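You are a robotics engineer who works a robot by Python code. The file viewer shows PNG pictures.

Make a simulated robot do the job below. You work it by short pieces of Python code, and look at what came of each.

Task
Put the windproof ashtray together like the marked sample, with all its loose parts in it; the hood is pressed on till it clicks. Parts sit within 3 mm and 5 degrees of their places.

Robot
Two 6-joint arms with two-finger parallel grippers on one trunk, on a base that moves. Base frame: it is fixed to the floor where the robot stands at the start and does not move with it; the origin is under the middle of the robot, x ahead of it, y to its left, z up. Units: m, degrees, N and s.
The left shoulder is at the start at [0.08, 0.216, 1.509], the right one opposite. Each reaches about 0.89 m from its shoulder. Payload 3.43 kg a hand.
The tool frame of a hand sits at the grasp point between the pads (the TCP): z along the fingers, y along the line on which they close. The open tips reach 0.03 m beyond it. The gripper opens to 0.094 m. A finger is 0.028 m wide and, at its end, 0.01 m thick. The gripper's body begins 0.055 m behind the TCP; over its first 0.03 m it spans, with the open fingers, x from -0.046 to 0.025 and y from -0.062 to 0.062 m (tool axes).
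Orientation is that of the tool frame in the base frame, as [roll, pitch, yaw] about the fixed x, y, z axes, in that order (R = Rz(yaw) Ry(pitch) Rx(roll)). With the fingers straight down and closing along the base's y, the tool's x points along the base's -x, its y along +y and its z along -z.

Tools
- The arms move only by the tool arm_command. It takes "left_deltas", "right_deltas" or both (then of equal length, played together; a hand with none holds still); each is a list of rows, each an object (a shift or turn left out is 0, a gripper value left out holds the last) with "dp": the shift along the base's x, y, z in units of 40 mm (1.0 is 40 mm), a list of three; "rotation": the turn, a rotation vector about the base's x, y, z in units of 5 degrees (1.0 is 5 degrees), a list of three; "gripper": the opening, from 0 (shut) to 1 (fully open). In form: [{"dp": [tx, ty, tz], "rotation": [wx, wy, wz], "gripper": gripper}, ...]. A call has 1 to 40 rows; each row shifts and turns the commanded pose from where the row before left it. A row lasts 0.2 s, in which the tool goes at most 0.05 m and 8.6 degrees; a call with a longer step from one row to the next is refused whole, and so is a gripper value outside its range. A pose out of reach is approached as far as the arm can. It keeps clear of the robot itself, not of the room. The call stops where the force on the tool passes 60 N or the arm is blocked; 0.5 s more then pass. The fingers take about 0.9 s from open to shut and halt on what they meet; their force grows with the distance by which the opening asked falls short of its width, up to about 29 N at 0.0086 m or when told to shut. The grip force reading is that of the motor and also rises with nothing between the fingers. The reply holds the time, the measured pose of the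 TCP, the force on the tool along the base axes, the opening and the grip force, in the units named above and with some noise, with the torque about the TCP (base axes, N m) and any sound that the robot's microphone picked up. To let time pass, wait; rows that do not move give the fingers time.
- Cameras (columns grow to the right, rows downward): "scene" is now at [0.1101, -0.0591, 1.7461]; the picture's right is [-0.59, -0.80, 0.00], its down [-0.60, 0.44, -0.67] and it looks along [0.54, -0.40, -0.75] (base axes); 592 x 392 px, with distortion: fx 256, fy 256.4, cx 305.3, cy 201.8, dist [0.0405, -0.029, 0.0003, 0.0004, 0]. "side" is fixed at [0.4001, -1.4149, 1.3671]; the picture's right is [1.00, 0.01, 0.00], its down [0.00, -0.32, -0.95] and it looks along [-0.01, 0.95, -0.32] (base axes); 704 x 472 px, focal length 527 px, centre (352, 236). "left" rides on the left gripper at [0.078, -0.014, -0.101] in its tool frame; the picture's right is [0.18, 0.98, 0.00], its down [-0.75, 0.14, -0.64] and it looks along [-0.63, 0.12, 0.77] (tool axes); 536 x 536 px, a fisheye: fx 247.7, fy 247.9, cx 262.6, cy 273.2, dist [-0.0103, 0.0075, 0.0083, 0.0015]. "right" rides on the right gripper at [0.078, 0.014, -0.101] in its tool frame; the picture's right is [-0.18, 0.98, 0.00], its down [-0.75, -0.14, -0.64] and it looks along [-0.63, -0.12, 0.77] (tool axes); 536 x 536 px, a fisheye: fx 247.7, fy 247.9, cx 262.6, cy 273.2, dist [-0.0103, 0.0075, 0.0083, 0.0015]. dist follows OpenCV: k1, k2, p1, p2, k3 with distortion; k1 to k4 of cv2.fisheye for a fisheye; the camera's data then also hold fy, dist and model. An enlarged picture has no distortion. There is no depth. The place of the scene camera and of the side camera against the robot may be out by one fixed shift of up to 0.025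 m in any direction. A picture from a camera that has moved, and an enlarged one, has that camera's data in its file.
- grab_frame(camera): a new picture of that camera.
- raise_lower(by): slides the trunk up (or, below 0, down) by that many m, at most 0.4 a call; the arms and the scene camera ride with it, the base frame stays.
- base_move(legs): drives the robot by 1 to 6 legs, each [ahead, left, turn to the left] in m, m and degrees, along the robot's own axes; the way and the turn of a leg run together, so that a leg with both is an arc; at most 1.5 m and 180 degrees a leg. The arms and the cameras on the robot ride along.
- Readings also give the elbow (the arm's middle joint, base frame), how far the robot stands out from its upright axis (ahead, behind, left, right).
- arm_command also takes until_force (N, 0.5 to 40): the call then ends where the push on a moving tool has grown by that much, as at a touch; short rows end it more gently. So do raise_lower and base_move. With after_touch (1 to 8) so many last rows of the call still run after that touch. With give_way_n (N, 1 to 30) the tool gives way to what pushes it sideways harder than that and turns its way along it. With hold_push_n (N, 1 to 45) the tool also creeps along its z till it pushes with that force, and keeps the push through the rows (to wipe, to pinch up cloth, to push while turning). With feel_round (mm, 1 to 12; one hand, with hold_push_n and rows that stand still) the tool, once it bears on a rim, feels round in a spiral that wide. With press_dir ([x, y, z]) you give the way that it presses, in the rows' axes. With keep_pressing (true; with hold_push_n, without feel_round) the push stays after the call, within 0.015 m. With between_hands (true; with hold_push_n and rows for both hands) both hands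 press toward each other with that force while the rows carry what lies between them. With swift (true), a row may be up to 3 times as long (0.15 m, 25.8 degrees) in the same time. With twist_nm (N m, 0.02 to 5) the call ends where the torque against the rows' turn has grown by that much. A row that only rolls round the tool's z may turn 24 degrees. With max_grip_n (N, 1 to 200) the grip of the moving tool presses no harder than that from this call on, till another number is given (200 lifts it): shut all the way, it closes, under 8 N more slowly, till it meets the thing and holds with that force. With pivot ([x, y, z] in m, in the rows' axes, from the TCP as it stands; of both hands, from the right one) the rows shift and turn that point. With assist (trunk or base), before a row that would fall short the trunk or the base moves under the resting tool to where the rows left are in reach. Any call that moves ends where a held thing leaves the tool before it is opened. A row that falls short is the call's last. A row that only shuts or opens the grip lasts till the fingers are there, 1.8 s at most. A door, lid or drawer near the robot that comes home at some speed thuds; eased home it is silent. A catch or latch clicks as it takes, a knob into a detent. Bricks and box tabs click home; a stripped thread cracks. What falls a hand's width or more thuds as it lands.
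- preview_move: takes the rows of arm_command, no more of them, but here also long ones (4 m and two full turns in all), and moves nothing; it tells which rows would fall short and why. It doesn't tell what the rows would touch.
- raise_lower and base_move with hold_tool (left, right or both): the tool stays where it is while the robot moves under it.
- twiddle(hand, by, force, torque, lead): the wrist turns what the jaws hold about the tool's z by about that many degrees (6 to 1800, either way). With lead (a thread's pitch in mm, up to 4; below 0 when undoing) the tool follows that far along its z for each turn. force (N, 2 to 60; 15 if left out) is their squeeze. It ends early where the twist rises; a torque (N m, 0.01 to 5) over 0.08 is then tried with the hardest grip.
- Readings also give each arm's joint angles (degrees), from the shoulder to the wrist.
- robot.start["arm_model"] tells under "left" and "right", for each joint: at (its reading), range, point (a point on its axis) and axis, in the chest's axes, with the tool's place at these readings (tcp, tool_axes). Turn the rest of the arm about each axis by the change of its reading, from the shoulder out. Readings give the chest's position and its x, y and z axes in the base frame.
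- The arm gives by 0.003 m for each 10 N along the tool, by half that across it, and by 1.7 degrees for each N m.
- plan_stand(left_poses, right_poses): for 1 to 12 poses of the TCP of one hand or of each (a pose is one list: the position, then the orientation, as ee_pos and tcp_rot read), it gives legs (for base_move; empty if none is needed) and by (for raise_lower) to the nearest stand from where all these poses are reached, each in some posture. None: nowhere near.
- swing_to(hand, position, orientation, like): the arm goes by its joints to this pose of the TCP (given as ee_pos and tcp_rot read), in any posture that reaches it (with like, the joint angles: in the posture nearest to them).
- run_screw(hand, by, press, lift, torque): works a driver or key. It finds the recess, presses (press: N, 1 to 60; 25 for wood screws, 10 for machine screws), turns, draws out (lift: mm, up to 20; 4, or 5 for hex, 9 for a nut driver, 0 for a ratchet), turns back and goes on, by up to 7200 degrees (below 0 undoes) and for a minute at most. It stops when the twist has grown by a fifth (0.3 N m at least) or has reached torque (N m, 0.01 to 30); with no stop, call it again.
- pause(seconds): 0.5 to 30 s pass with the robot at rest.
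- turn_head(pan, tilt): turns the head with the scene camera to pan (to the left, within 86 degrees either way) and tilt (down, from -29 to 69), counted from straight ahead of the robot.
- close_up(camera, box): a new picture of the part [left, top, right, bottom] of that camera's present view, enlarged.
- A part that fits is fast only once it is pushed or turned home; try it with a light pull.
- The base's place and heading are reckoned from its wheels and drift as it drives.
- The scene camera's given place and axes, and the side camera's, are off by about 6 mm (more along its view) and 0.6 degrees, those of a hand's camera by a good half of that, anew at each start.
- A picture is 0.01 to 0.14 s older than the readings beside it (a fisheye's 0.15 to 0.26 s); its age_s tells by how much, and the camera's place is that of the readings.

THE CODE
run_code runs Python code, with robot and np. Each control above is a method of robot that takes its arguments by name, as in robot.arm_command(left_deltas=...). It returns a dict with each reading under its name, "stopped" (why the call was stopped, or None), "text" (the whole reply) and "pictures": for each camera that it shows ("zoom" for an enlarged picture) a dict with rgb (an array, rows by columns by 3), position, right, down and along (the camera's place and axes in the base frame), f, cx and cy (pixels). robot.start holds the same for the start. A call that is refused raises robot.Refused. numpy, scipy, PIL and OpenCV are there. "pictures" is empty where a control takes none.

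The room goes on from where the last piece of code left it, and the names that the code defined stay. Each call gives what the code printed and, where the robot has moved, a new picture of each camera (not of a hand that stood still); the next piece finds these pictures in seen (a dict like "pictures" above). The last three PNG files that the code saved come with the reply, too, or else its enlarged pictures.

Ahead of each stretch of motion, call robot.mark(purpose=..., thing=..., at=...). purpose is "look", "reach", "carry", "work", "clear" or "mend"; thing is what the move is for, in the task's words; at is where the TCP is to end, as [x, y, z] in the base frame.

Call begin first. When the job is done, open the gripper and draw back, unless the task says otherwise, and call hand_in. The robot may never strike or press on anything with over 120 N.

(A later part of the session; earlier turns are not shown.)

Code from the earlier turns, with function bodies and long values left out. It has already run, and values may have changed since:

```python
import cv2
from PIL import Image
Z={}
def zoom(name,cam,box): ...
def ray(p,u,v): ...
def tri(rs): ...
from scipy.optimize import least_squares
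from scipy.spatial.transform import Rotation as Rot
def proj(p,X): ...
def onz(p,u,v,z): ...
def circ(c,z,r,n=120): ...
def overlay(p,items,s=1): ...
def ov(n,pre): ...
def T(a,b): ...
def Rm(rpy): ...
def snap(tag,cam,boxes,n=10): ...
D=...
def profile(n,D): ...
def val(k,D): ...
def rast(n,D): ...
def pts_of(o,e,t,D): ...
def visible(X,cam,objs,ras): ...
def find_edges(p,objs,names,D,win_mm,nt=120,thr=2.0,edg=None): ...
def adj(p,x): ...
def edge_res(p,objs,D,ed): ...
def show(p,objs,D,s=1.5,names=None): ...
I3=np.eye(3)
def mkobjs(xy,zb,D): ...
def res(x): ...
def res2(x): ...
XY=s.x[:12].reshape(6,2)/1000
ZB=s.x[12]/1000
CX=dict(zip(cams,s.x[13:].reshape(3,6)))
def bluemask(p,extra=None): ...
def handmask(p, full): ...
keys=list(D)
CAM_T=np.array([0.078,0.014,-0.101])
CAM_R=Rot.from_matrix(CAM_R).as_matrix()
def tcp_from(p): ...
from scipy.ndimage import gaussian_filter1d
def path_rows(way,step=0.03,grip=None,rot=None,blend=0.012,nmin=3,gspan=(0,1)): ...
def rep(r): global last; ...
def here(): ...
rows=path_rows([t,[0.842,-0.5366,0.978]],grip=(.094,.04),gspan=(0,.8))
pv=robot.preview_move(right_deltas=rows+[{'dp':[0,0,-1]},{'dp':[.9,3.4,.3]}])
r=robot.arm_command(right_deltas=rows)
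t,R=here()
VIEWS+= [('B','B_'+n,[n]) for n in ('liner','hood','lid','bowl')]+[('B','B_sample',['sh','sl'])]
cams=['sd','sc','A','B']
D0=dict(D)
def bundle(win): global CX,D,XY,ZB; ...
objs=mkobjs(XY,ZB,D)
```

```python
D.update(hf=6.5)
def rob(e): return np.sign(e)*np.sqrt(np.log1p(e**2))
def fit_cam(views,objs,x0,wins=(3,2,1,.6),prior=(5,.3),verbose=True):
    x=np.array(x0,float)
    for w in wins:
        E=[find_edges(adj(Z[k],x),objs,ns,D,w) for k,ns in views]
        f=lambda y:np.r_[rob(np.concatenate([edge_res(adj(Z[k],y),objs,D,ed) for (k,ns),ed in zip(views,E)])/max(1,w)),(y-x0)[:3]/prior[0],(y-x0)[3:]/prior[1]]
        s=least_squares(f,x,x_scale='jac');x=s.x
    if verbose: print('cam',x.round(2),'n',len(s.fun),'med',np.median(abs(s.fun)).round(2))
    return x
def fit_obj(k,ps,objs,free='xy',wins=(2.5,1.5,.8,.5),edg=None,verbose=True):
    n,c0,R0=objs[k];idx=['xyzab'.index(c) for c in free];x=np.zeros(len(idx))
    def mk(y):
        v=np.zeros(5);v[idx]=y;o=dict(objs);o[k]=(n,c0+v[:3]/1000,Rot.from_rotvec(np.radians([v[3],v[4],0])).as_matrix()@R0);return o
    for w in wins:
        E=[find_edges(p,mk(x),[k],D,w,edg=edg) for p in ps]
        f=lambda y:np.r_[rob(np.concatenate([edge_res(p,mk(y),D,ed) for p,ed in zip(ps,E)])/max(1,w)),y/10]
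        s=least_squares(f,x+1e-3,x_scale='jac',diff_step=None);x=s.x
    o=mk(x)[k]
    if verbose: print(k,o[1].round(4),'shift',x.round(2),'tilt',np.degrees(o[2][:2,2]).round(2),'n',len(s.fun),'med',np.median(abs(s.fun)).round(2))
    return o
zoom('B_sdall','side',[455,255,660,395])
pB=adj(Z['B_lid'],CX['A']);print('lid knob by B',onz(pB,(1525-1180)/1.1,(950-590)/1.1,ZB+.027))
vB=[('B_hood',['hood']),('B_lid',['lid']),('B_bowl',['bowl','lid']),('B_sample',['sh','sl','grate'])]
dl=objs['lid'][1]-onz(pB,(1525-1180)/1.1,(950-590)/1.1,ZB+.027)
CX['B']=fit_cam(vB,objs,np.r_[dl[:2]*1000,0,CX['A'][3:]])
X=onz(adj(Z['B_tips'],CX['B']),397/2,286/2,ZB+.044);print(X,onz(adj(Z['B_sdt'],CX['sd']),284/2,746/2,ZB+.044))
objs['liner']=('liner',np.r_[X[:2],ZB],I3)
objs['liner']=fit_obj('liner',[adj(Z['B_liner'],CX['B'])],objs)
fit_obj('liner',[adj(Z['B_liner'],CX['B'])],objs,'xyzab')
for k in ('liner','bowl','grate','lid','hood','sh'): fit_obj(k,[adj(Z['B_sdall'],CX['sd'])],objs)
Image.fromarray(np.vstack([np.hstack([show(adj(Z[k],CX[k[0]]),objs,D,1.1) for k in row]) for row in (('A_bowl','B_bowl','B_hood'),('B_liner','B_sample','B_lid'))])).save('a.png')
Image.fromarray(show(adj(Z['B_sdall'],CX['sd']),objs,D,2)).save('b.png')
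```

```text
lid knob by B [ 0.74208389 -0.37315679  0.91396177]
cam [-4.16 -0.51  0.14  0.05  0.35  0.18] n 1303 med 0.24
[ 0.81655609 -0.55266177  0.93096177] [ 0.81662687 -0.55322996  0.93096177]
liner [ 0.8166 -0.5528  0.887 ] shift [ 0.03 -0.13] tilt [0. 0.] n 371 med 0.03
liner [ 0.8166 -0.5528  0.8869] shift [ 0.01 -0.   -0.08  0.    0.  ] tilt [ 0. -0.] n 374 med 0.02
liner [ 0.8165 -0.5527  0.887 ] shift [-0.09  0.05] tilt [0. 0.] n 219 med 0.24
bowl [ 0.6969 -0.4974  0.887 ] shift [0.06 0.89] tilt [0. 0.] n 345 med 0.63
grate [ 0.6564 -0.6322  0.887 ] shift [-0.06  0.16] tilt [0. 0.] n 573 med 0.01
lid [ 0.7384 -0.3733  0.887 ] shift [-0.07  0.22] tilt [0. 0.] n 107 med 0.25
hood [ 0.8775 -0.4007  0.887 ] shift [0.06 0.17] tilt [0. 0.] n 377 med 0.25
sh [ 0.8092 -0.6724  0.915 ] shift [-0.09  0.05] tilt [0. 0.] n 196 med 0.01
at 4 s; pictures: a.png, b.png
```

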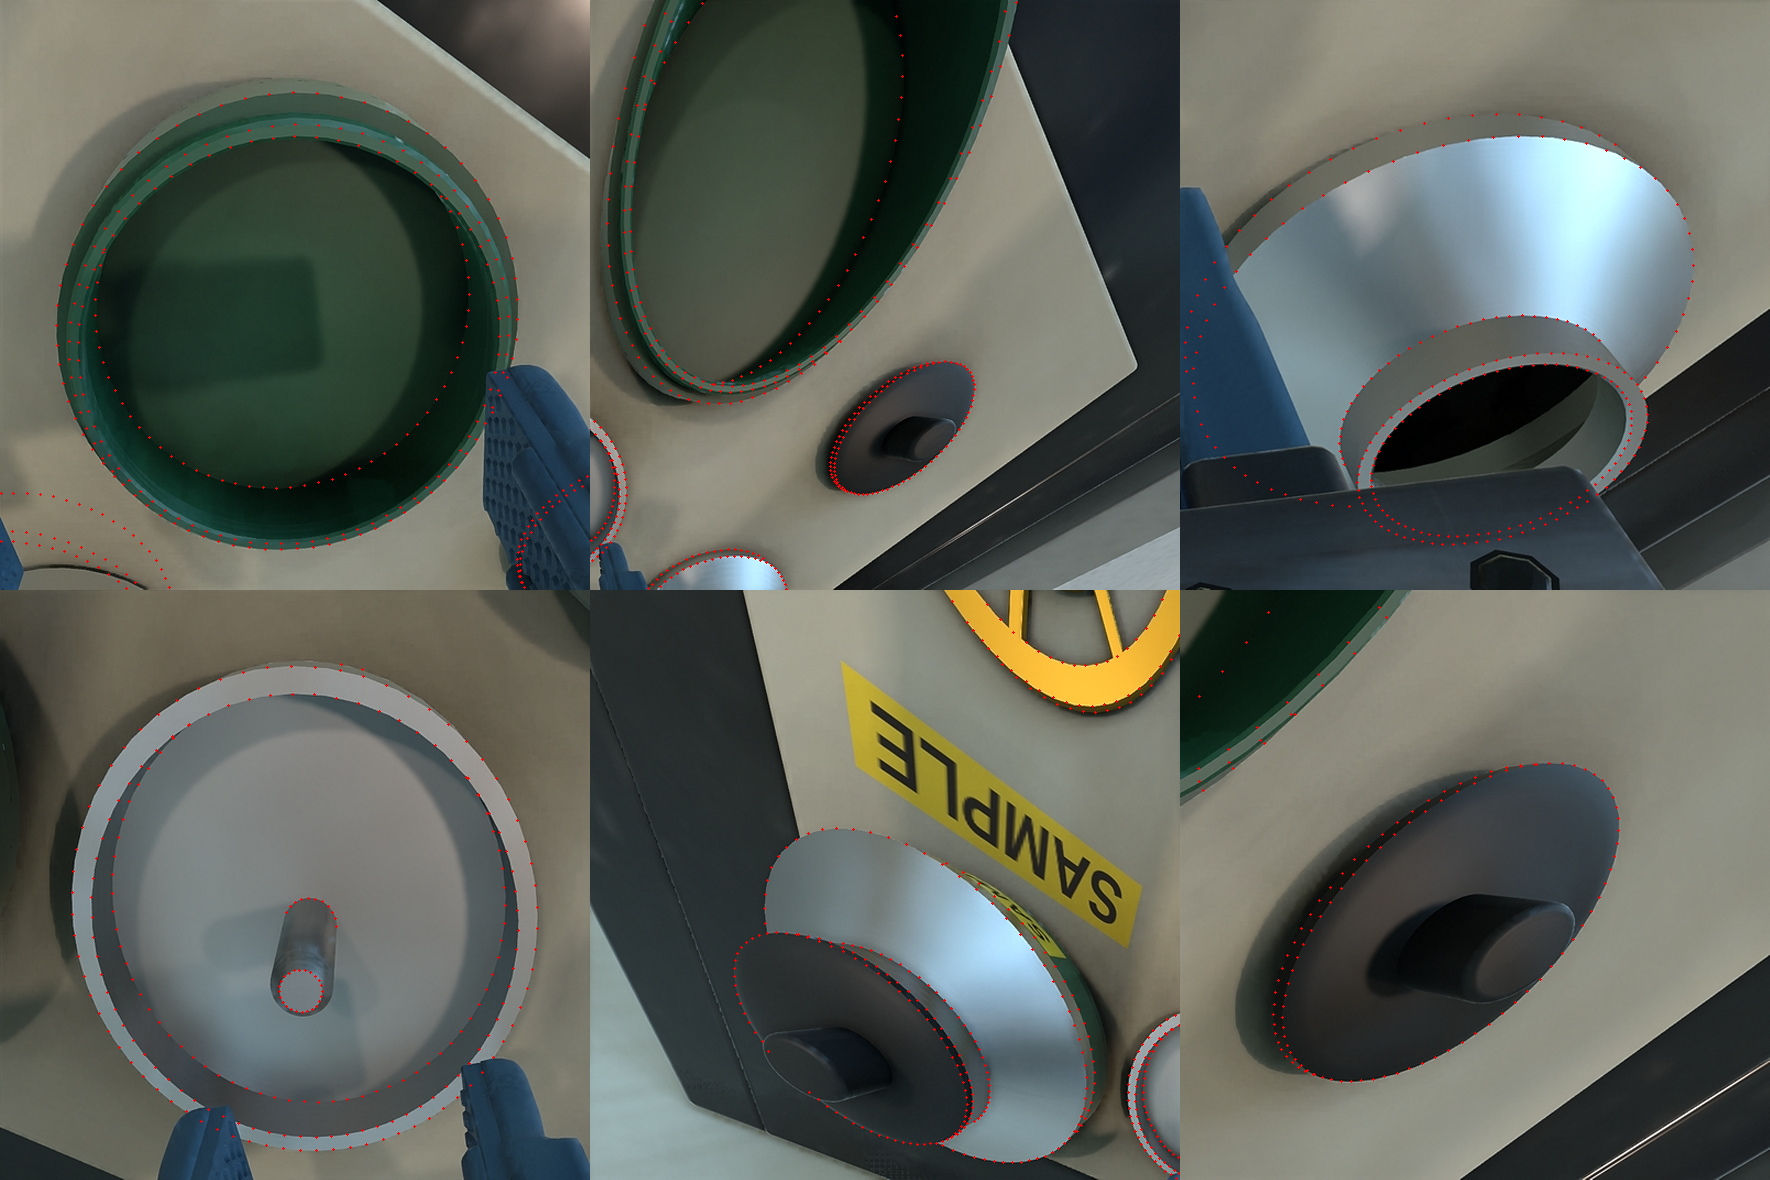

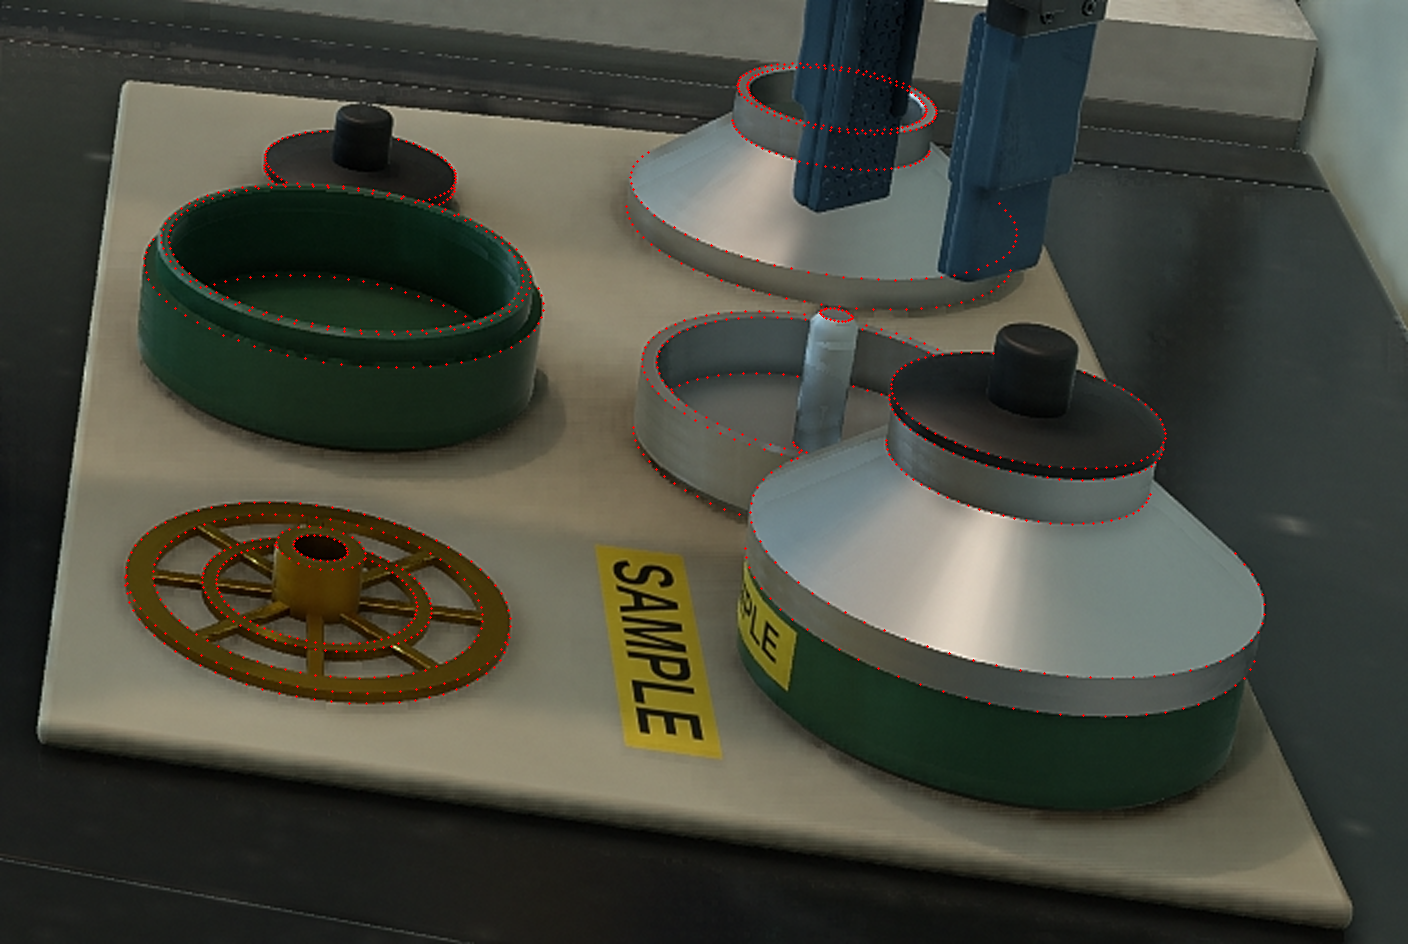

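```python
pb=adj(Z['B_tips'],CX['B']);ps=adj(Z['B_sdt'],CX['sd'])
h=lambda u,v:((u+.5)/2-.5,(v+.5)/2-.5)
a,ra=tri([ray(pb,*h(238,539)),ray(ps,*h(636,593))]);b,rb=tri([ray(pb,*h(751,451)),ray(ps,*h(218,393))])
tB,RB=tcp_from(pb)
print(ra,rb,np.linalg.norm(a-b))
a2=onz(pb,*h(322,803),a[2]);b2=onz(ps,*h(469,335),b[2])
for q in (a,b,a2,b2): print((RB.T@(q-tB)*1000).round(2))
print(tB,Rot.from_matrix(RB).as_euler('xyz',degrees=True))
```

```text
[array([ 1.5, -0.4,  0.9]), array([-1.5,  0.4, -0.9])] [array([ 2. , -0.6,  0.7]), array([-2. ,  0.6, -0.7])] 0.042580155088950467
[ 11.19 -22.98  30.61]
[10.83 19.59 30.96]
[-14.81 -21.8   30.51]
[-19.77  19.43  30.84]
[ 0.83687562 -0.53651979  0.97840687] [ 179.87344209   -0.223583   -155.24715415]
at 4 s; pictures: none, as the robot has not moved
```

```python
p=zoom('B2_tips','right',[195,185,335,265]);q=zoom('B2_sdt','side',[565,270,625,310])
print(p['age_s'],Z['B_tips']['age_s'],Z['B_liner']['age_s'],Z['A_bowl']['age_s'],p['position'],Z['B_tips']['position'],Z['B_liner']['position'])
for k in ('B2_tips','B_tips','B_wide'):
    handmask(Z[k],Z['B']);fit_obj('liner',[adj(Z[k],CX['B'])],objs)
print(np.abs(q['rgb'].astype(float)-Z['B_sdt']['rgb']).mean())
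def tips(t,R,gap): return np.array([t+R@[dx,dy,.03] for dx in(-.013,.013) for dy in (-gap/2,gap/2)])
t,R=tcp_from(p)
Image.fromarray(np.hstack([overlay(adj(q,CX['sd']),[tips(t,R,.0426)]),overlay(adj(Z['A_sdf'],CX['sd']),[tips(*tcp_from(Z['A']),.0966)])])).save('a.png')
Image.fromarray(overlay(p,[tips(t,R,.0426)],2)).save('b.png')
```

```text
0.238 0.238 0.238 0.215 [ 0.7648 -0.556   1.0796] [ 0.7648 -0.556   1.0796] [ 0.7648 -0.556   1.0796]
liner [ 0.8166 -0.5528  0.887 ] shift [-0.  0.] tilt [0. 0.] n 215 med 0.12
liner [ 0.8166 -0.5528  0.887 ] shift [-0.  0.] tilt [0. 0.] n 216 med 0.12
liner [ 0.8164 -0.553   0.887 ] shift [-0.21 -0.24] tilt [0. 0.] n 341 med 0.24
0.799026747881356
at 4 s; pictures: a.png, b.png
```

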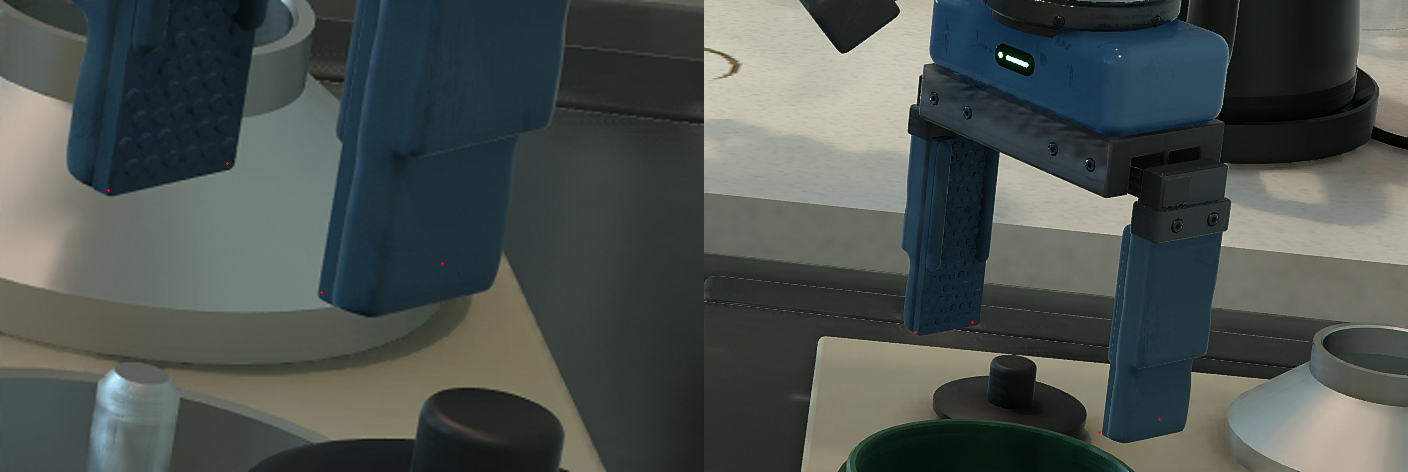

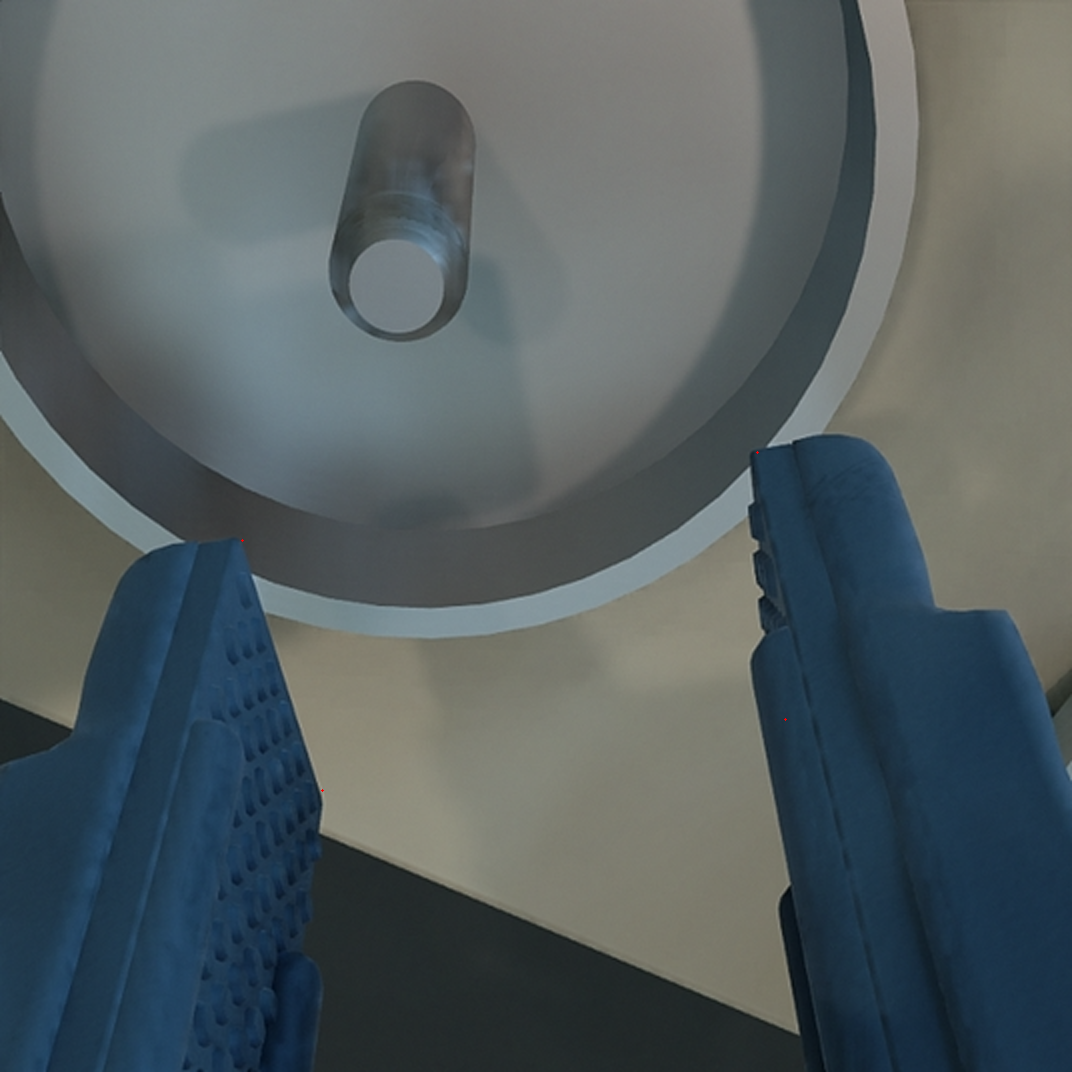

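```python
FO=np.array([0.0008,-0.0002,0])   # pad middle relative to TCP, base axes
STILL=[{'dp':[0,0,0]}]
L=objs['liner'][1];tg=np.r_[L[:2],ZB+.0525]-FO
t,R=here()
robot.mark(purpose="reach",thing="ashtray liner",at=tg.tolist())
r=robot.arm_command(right_deltas=path_rows([t,tg+[0,0,.018],tg],step=.018,grip=(.04,.028),blend=.006)+STILL);rep(r)
t,R=here();print(t.round(4),tg.round(4))
def hz(name,box):
    p=zoom(name,'right',box);handmask(p,robot.grab_frame(camera='right')['pictures']['right']);return adj(p,CX['A'])
p=hz('C_liner',[165,135,365,320])
o=fit_obj('liner',[p],objs)
off=R.T@(o[1]-t-FO);print('off',off.round(4))
if abs(off[0])<.003 and abs(off[1])<.003:
    r=robot.arm_command(right_deltas=[{'gripper':0}]);rep(r)
    t,R=here();p=hz('C_liner',[165,135,365,320]);objs['liner']=fit_obj('liner',[p],objs,'xyzab');print((objs['liner'][1]-t).round(4))
Image.fromarray(show(p,objs,D)).save('a.png')
```

```text
stopped None | ee_pos=[0.8155, -0.5525, 0.9415] tcp_rot=[-180.0, 0.2, -155.4] wrist_force=[0.6, 0.6, 0.7] torque=[0.0, -0.04, 0.0] finger_gap=0.0283 grasp_force=0.0 joint angles=[43.2, 28.0, 0.0, 57.8, 0.1, -85.7, -43.1] chest [0.1614, -0.2261, 1.5085]
  >> right joints allow a turn about the tool's z of: [210.0, -130.0]
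[ 0.8154 -0.5505  0.9393] [ 0.8158 -0.5526  0.9395]
liner [ 0.8173 -0.5534  0.887 ] shift [ 0.73 -0.57] tilt [0. 0.] n 117 med 0.84
off [ 0.0003 -0.0028  0.0523]
stopped None | ee_pos=[0.8158, -0.5525, 0.9411] tcp_rot=[-180.0, 0.2, -155.4] wrist_force=[-0.1, 0.3, -0.5] mean force=[-0.1, 0.16, -0.1] torque=[0.01, 0.0, 0.01] finger_gap=0.0105 grasp_force=28.4 joint angles=[43.2, 28.1, 0.0, 57.7, 0.1, -85.6, -43.1] chest [0.1615, -0.226, 1.5085]
  >> right joints allow a turn about the tool's z of: [210.0, -130.0]
liner [ 0.8164 -0.5507  0.8872] shift [-0.17  2.05  0.28 -0.11 -0.32] tilt [-0.32  0.11] n 259 med 0.22
[ 0.0008 -0.0002 -0.0516]
at 7 s; pictures: scene, right, side, a.png
```

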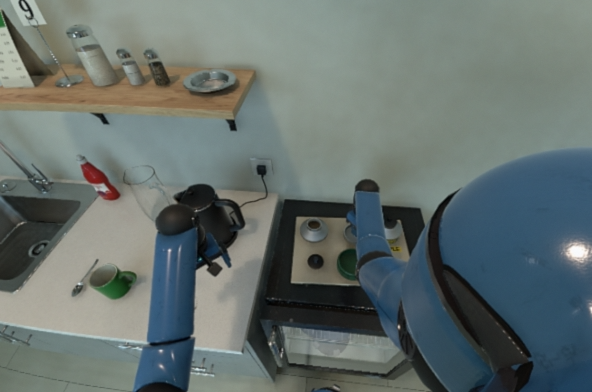

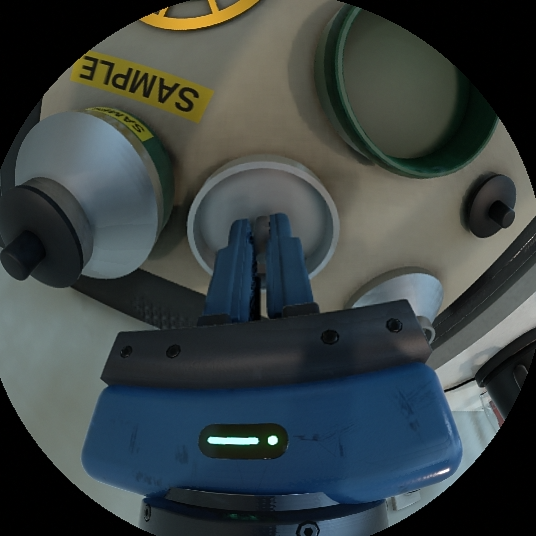

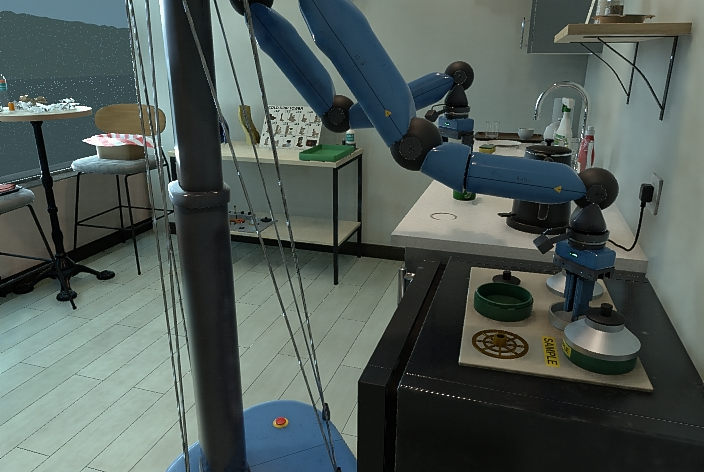

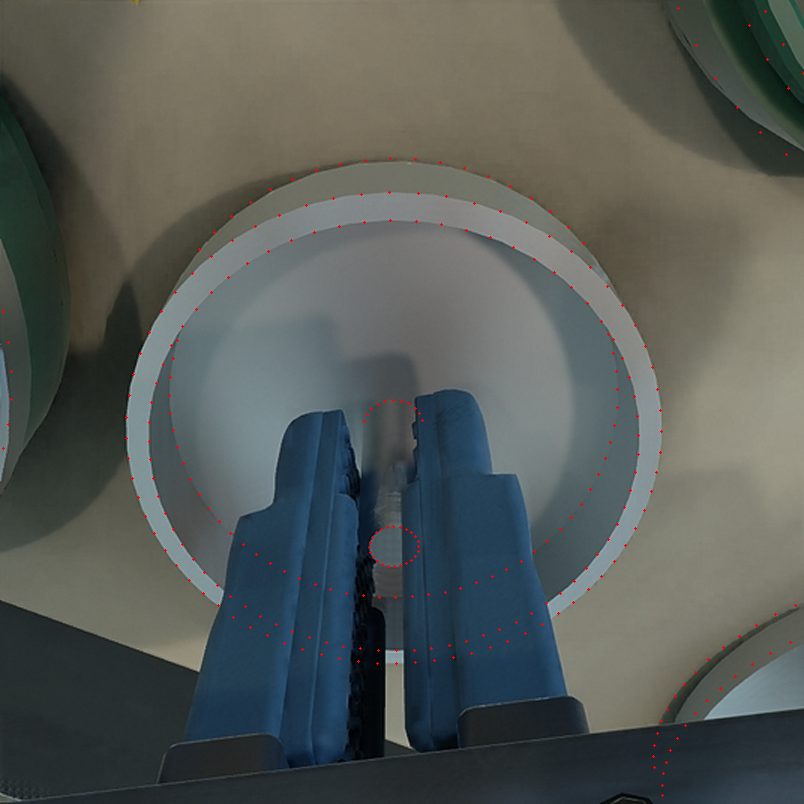

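```python
t=np.array(last['right_ee_pos'])
held=np.array([0.0008,-0.0002,-0.0518])
B=objs['bowl'][1]
tg=B+[0,0,.046]-held
robot.mark(purpose="carry",thing="ashtray liner",at=(B+[0,0,.0065]-held).tolist())
r=robot.arm_command(right_deltas=path_rows([t,np.r_[t[:2],tg[2]+.012],tg+[.02,-.009,.008],tg],step=.028,blend=.012)+STILL*2);rep(r)
t,R=here();print(t.round(4),tg.round(4))
objs['liner']=('liner',t+held,I3)
def look(tag,static,box=[160,135,365,325],sbox=[462,245,552,330]):
    full=robot.grab_frame(camera='right')['pictures']['right'];Z[tag]=full;v=[]
    for n in static:
        uv=proj(full,np.vstack([circ(objs[n][1],objs[n][1][2]+z,.058 if n!='lid' else .035) for z in (0,.04)]))
        b=np.clip(np.r_[uv.min(0),uv.max(0)],20,516).round().astype(int).tolist()
        handmask(zoom(tag+'_'+n,'right',b),full);v.append((tag+'_'+n,[n] if n!='sh' else ['sh','sl']))
    handmask(zoom(tag+'_m','right',box),full)
    x=fit_cam(v,objs,CX['A'],wins=(2.5,1.5,.8,.5),prior=(3,.1));CX[tag]=x
    q=zoom(tag+'_sd','side',sbox);bluemask(q)
    return adj(Z[tag+'_m'],x),adj(q,CX['sd'])
p,q=look('D',['grate','sh'])
objs['liner']=fit_obj('liner',[p],objs,'xyzab')
fit_obj('liner',[q],objs,'xzab')
objs['liner']=fit_obj('liner',[p,q],objs,'xyzab')
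fit_obj('bowl',[p],objs,wins=(1,.6));fit_obj('bowl',[q],objs,wins=(1,.6))
Image.fromarray(show(p,objs,D)).save('a.png');Image.fromarray(show(q,objs,D)).save('b.png')
```

```text
stopped None | ee_pos=[0.6947, -0.4974, 0.985] tcp_rot=[-180.0, 0.2, -155.4] wrist_force=[0.8, 0.4, -0.7] mean force=[0.12, -0.37, -0.4] torque=[-0.03, 0.01, -0.02] finger_gap=0.0105 grasp_force=28.8 joint angles=[41.2, 5.1, 0.0, 98.5, 0.1, -103.5, -41.0] chest [0.1615, -0.226, 1.5085]
  >> right joints allow a turn about the tool's z of: [210.0, -130.0]
[ 0.6955 -0.4963  0.9839] [ 0.6961 -0.4981  0.9848]
cam [ 1.32 -2.47 -0.76 -0.15  0.26  0.08] n 935 med 0.01
liner [ 0.6974 -0.4988  0.9314] shift [ 1.14 -2.28 -0.7   0.04 -0.28] tilt [-0.28 -0.04] n 257 med 0.23
liner [ 0.6973 -0.4988  0.9312] shift [-0.15 -0.28 -0.02  0.35] tilt [ 0.07 -0.01] n 269 med 0.23
liner [ 0.6973 -0.4988  0.9312] shift [-0.09 -0.02 -0.21 -0.01  0.28] tilt [-0.   -0.03] n 518 med 0.25
bowl [ 0.6969 -0.4982  0.887 ] shift [-0.01  0.07] tilt [0. 0.] n 165 med 0.23
bowl [ 0.6968 -0.4982  0.887 ] shift [-0.03  0.07] tilt [0. 0.] n 214 med 0.24
at 9 s; pictures: scene, right, side, a.png, b.png
```

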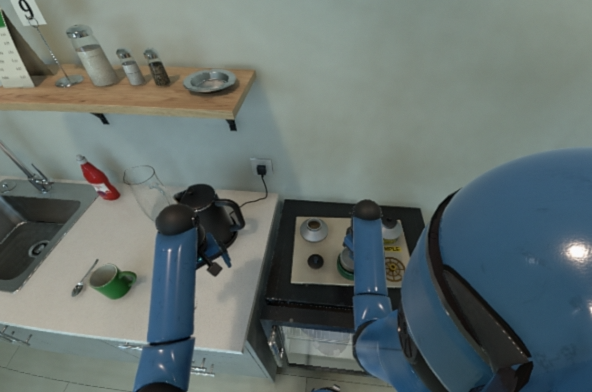

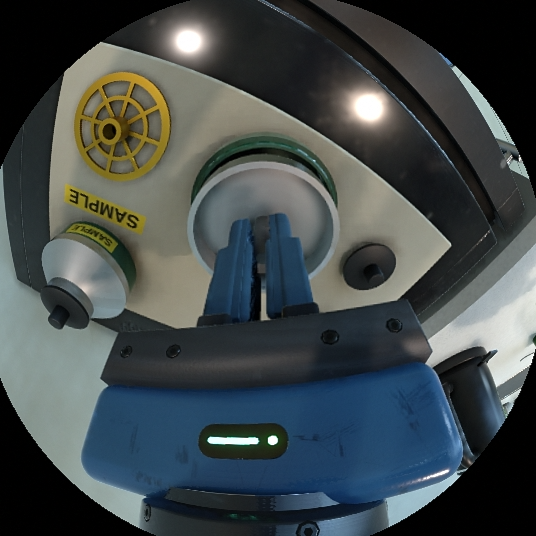

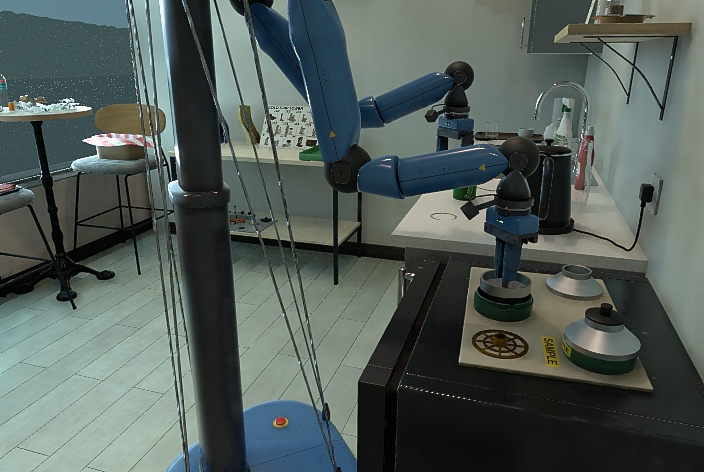

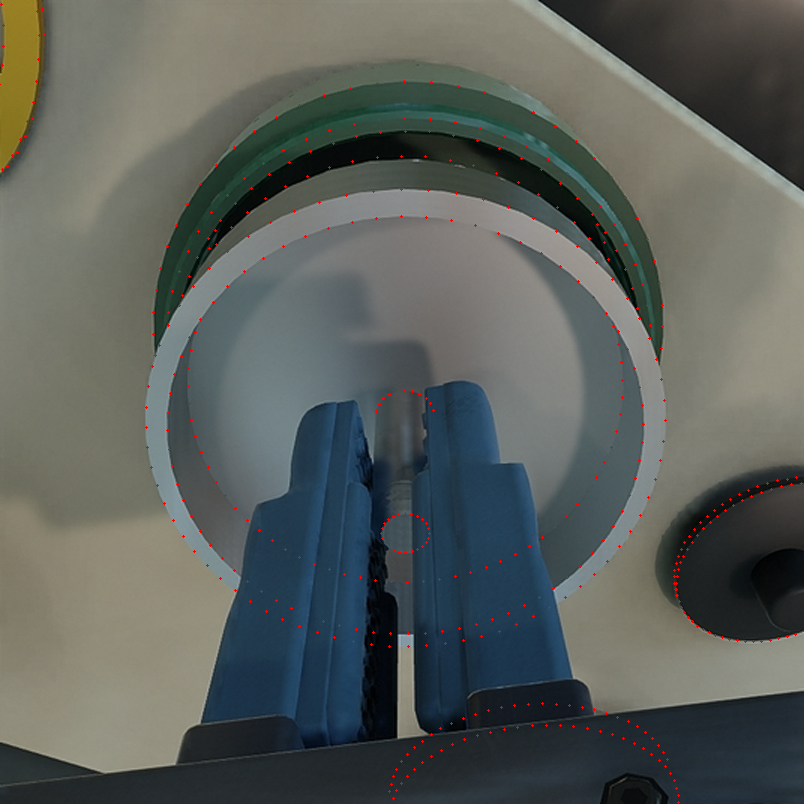

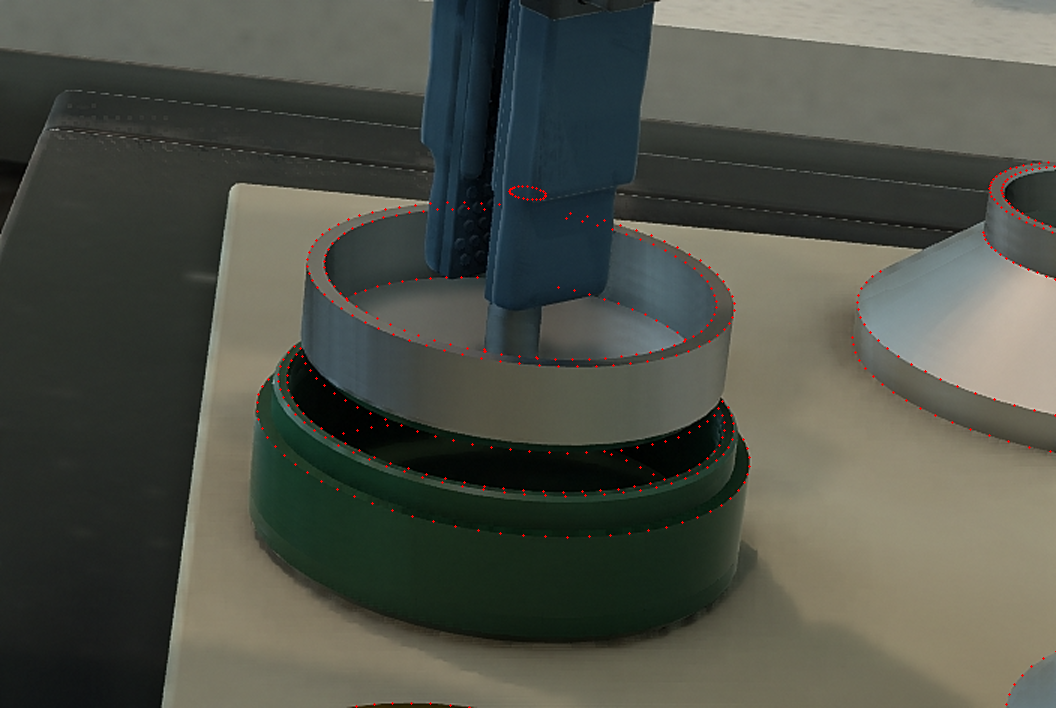

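```python
def mm(*rows): return [{'dp':(np.array(x,float)/40).tolist()} for x in rows]
rows=mm([-.4,.6,-4],*[[0,0,-5]]*6,[0,0,-2],[0,0,-1.5],[0,0,-1],[0,0,-1])
r=robot.arm_command(right_deltas=rows,until_force=5);rep(r)
objs['liner']=('liner',B+[0,0,.0065],I3)
p,q=look('E',['grate','sh'])
fit_obj('liner',[p],objs,'xyzab')
objs['liner']=fit_obj('liner',[p,q],objs,'xyzab')
fit_obj('bowl',[p],objs,wins=(1,.6));fit_obj('bowl',[q],objs,wins=(1,.6))
print(tcp_from(p)[0])
Image.fromarray(show(p,objs,D)).save('a.png');Image.fromarray(show(q,objs,D)).save('b.png')
```

```text
stopped stopped in row 11 (right hand): the force on the tool changed by as much as was asked; the commanded pose now lies on the row's line, as far along as the tool got | ee_pos=[0.6946, -0.4979, 0.9491] tcp_rot=[-180.0, 0.2, -155.4] wrist_force=[-1.0, 0.0, 0.4] torque=[-0.01, 0.03, 0.0] finger_gap=0.0105 grasp_force=29.0 joint angles=[41.1, 4.7, 0.0, 92.5, 0.1, -97.1, -41.0] chest [0.1612, -0.2259, 1.5085]
  >> right joints allow a turn about the tool's z of: [210.0, -130.0]
  >> stopped in row 11 (right hand): the force on the tool changed by as much as was asked; the commanded pose now lies on the row's line, as far along as the tool got
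cam [ 0.28 -2.06 -1.18 -0.15  0.35  0.13] n 825 med 0.02
liner [ 0.6969 -0.4985  0.8949] shift [ 0.08 -0.2   1.45 -0.07  0.17] tilt [0.17 0.07] n 223 med 0.02
liner [ 0.6971 -0.4984  0.8949] shift [ 0.2  -0.16  1.45  0.06 -0.04] tilt [-0.04 -0.06] n 339 med 0.24
bowl [ 0.697  -0.4982  0.887 ] shift [0.09 0.05] tilt [0. 0.] n 252 med 0.24
bowl [ 0.6968 -0.4983  0.887 ] shift [-0.05 -0.03] tilt [0. 0.] n 273 med 0.23
[ 0.69612251 -0.4985614   0.94609392]
at 12 s; pictures: scene, right, side, a.png, b.png
```

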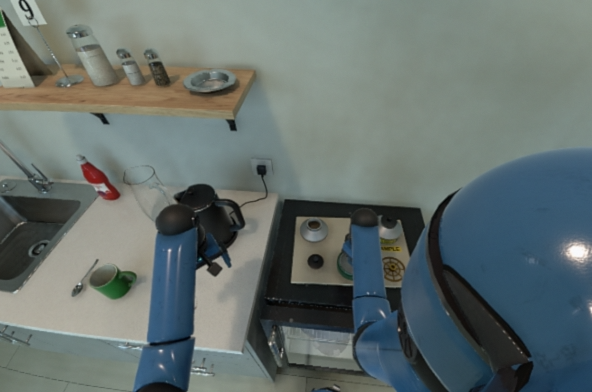

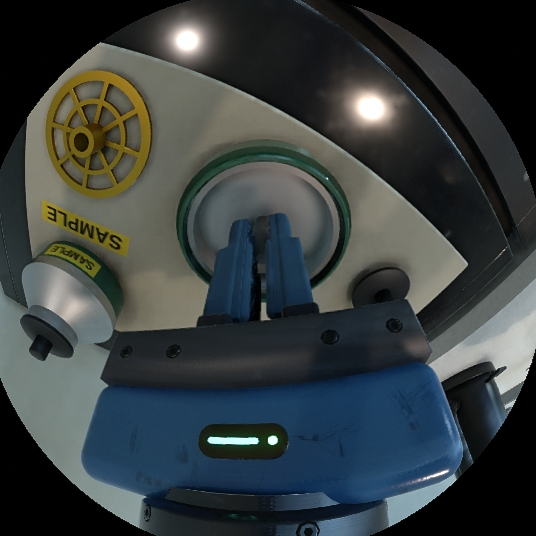

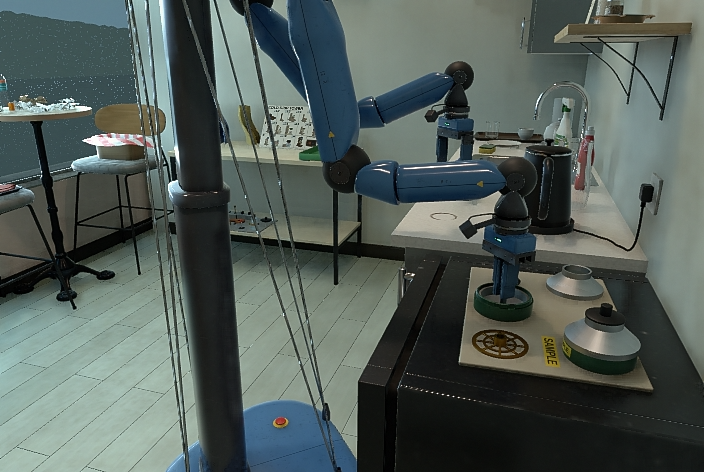

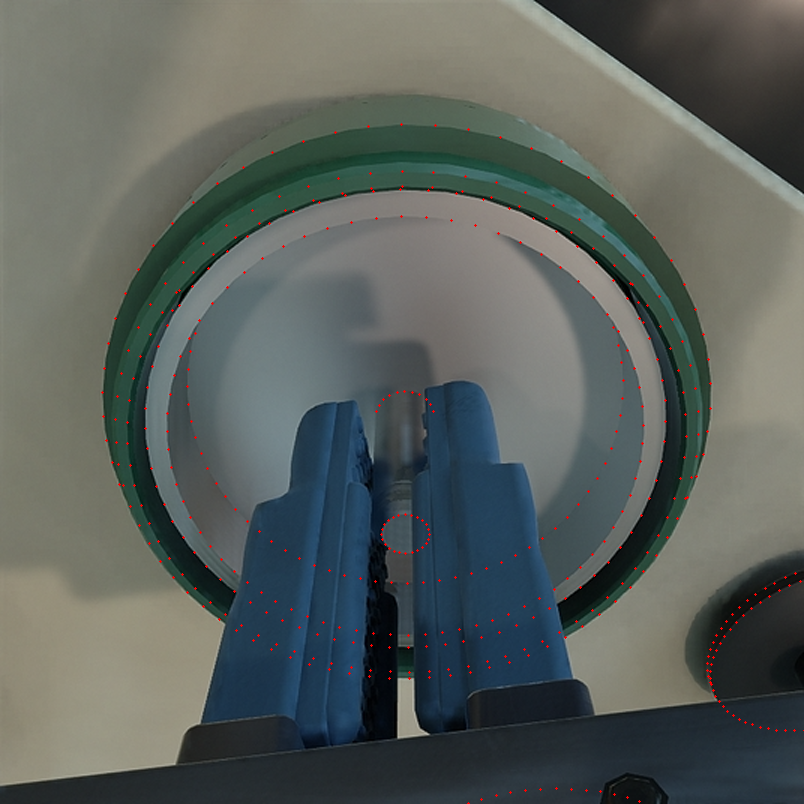

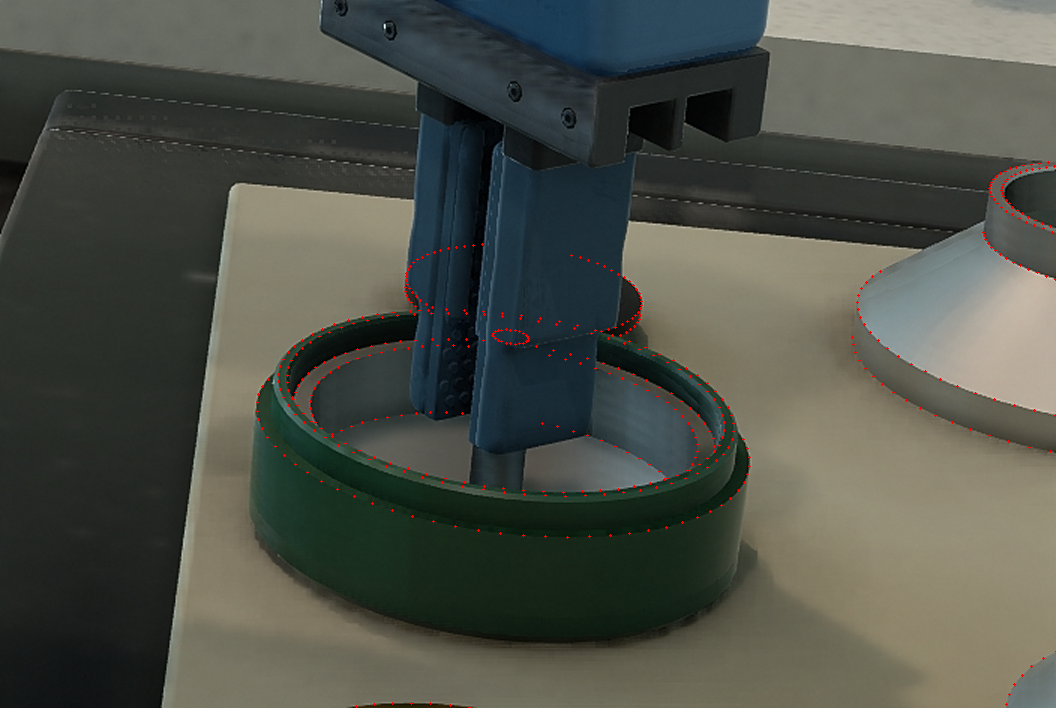

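```python
t=tcp_from(p)[0]
G=objs['grate'][1];tg=G+[0,0,.057]-FO
robot.mark(purpose="clear",thing="ashtray liner",at=[t[0],t[1],0.98])
r=robot.arm_command(right_deltas=[{'dp':[0,0,-1/40],'gripper':.04/.094}]);rep(r)
t=t-[0,0,.001]
robot.mark(purpose="reach",thing="ashtray grate",at=(G+[0,0,.0355]-FO).tolist())
r=robot.arm_command(right_deltas=path_rows([t,np.r_[t[:2],.99],np.r_[tg[:2]*.85+t[:2]*.15,.975],tg],step=.03,blend=.011)+STILL*2);rep(r)
objs['liner']=('liner',B+[0,0,.0065],I3)
p,q=look('F',['bowl','sh'],sbox=[455,270,560,365])
print(tcp_from(p)[0].round(4),tg.round(4))
fit_obj('grate',[p],objs);fit_obj('grate',[q],objs)
objs['liner']=fit_obj('liner',[adj(Z['F_bowl'],CX['F']),q],objs,'xyzab')
Image.fromarray(show(p,objs,D)).save('a.png');Image.fromarray(show(q,objs,D)).save('b.png')
```

```text
stopped None | ee_pos=[0.6945, -0.4978, 0.947] tcp_rot=[-180.0, 0.1, -155.4] wrist_force=[0.2, 0.1, -1.0] torque=[0.0, -0.03, -0.02] finger_gap=0.0398 grasp_force=0.0 joint angles=[41.1, 4.7, 0.0, 92.2, 0.1, -96.8, -40.9] chest [0.1618, -0.2261, 1.5085]
  >> right joints allow a turn about the tool's z of: [210.0, -130.0]
stopped None | ee_pos=[0.655, -0.6303, 0.9457] tcp_rot=[-180.0, 0.2, -155.4] wrist_force=[-0.1, -0.5, 0.1] mean force=[0.04, 0.19, 0.02] torque=[-0.01, -0.01, 0.0] finger_gap=0.0398 grasp_force=0.1 joint angles=[61.0, 8.4, 0.0, 87.5, 0.1, -95.8, -60.9] chest [0.1613, -0.226, 1.5085]
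  >> right joints allow a turn about the tool's z of: [230.0, -110.0]
cam [ 0.23 -2.39 -0.21 -0.08  0.26  0.04] n 126 med 0.24
[ 0.6546 -0.6317  0.9441] [ 0.6557 -0.6322  0.944 ]
grate [ 0.6564 -0.6323  0.887 ] shift [-0.12  0.01] tilt [0. 0.] n 460 med 0.24
grate [ 0.6565 -0.6323  0.887 ] shift [0.02 0.08] tilt [0. 0.] n 520 med 0.0
liner [ 0.697  -0.4991  0.8952] shift [ 0.18 -0.86  1.72 -1.11  0.08] tilt [0.08 1.11] n 176 med 0.41
at 16 s; pictures: scene, right, side, a.png, b.png
```

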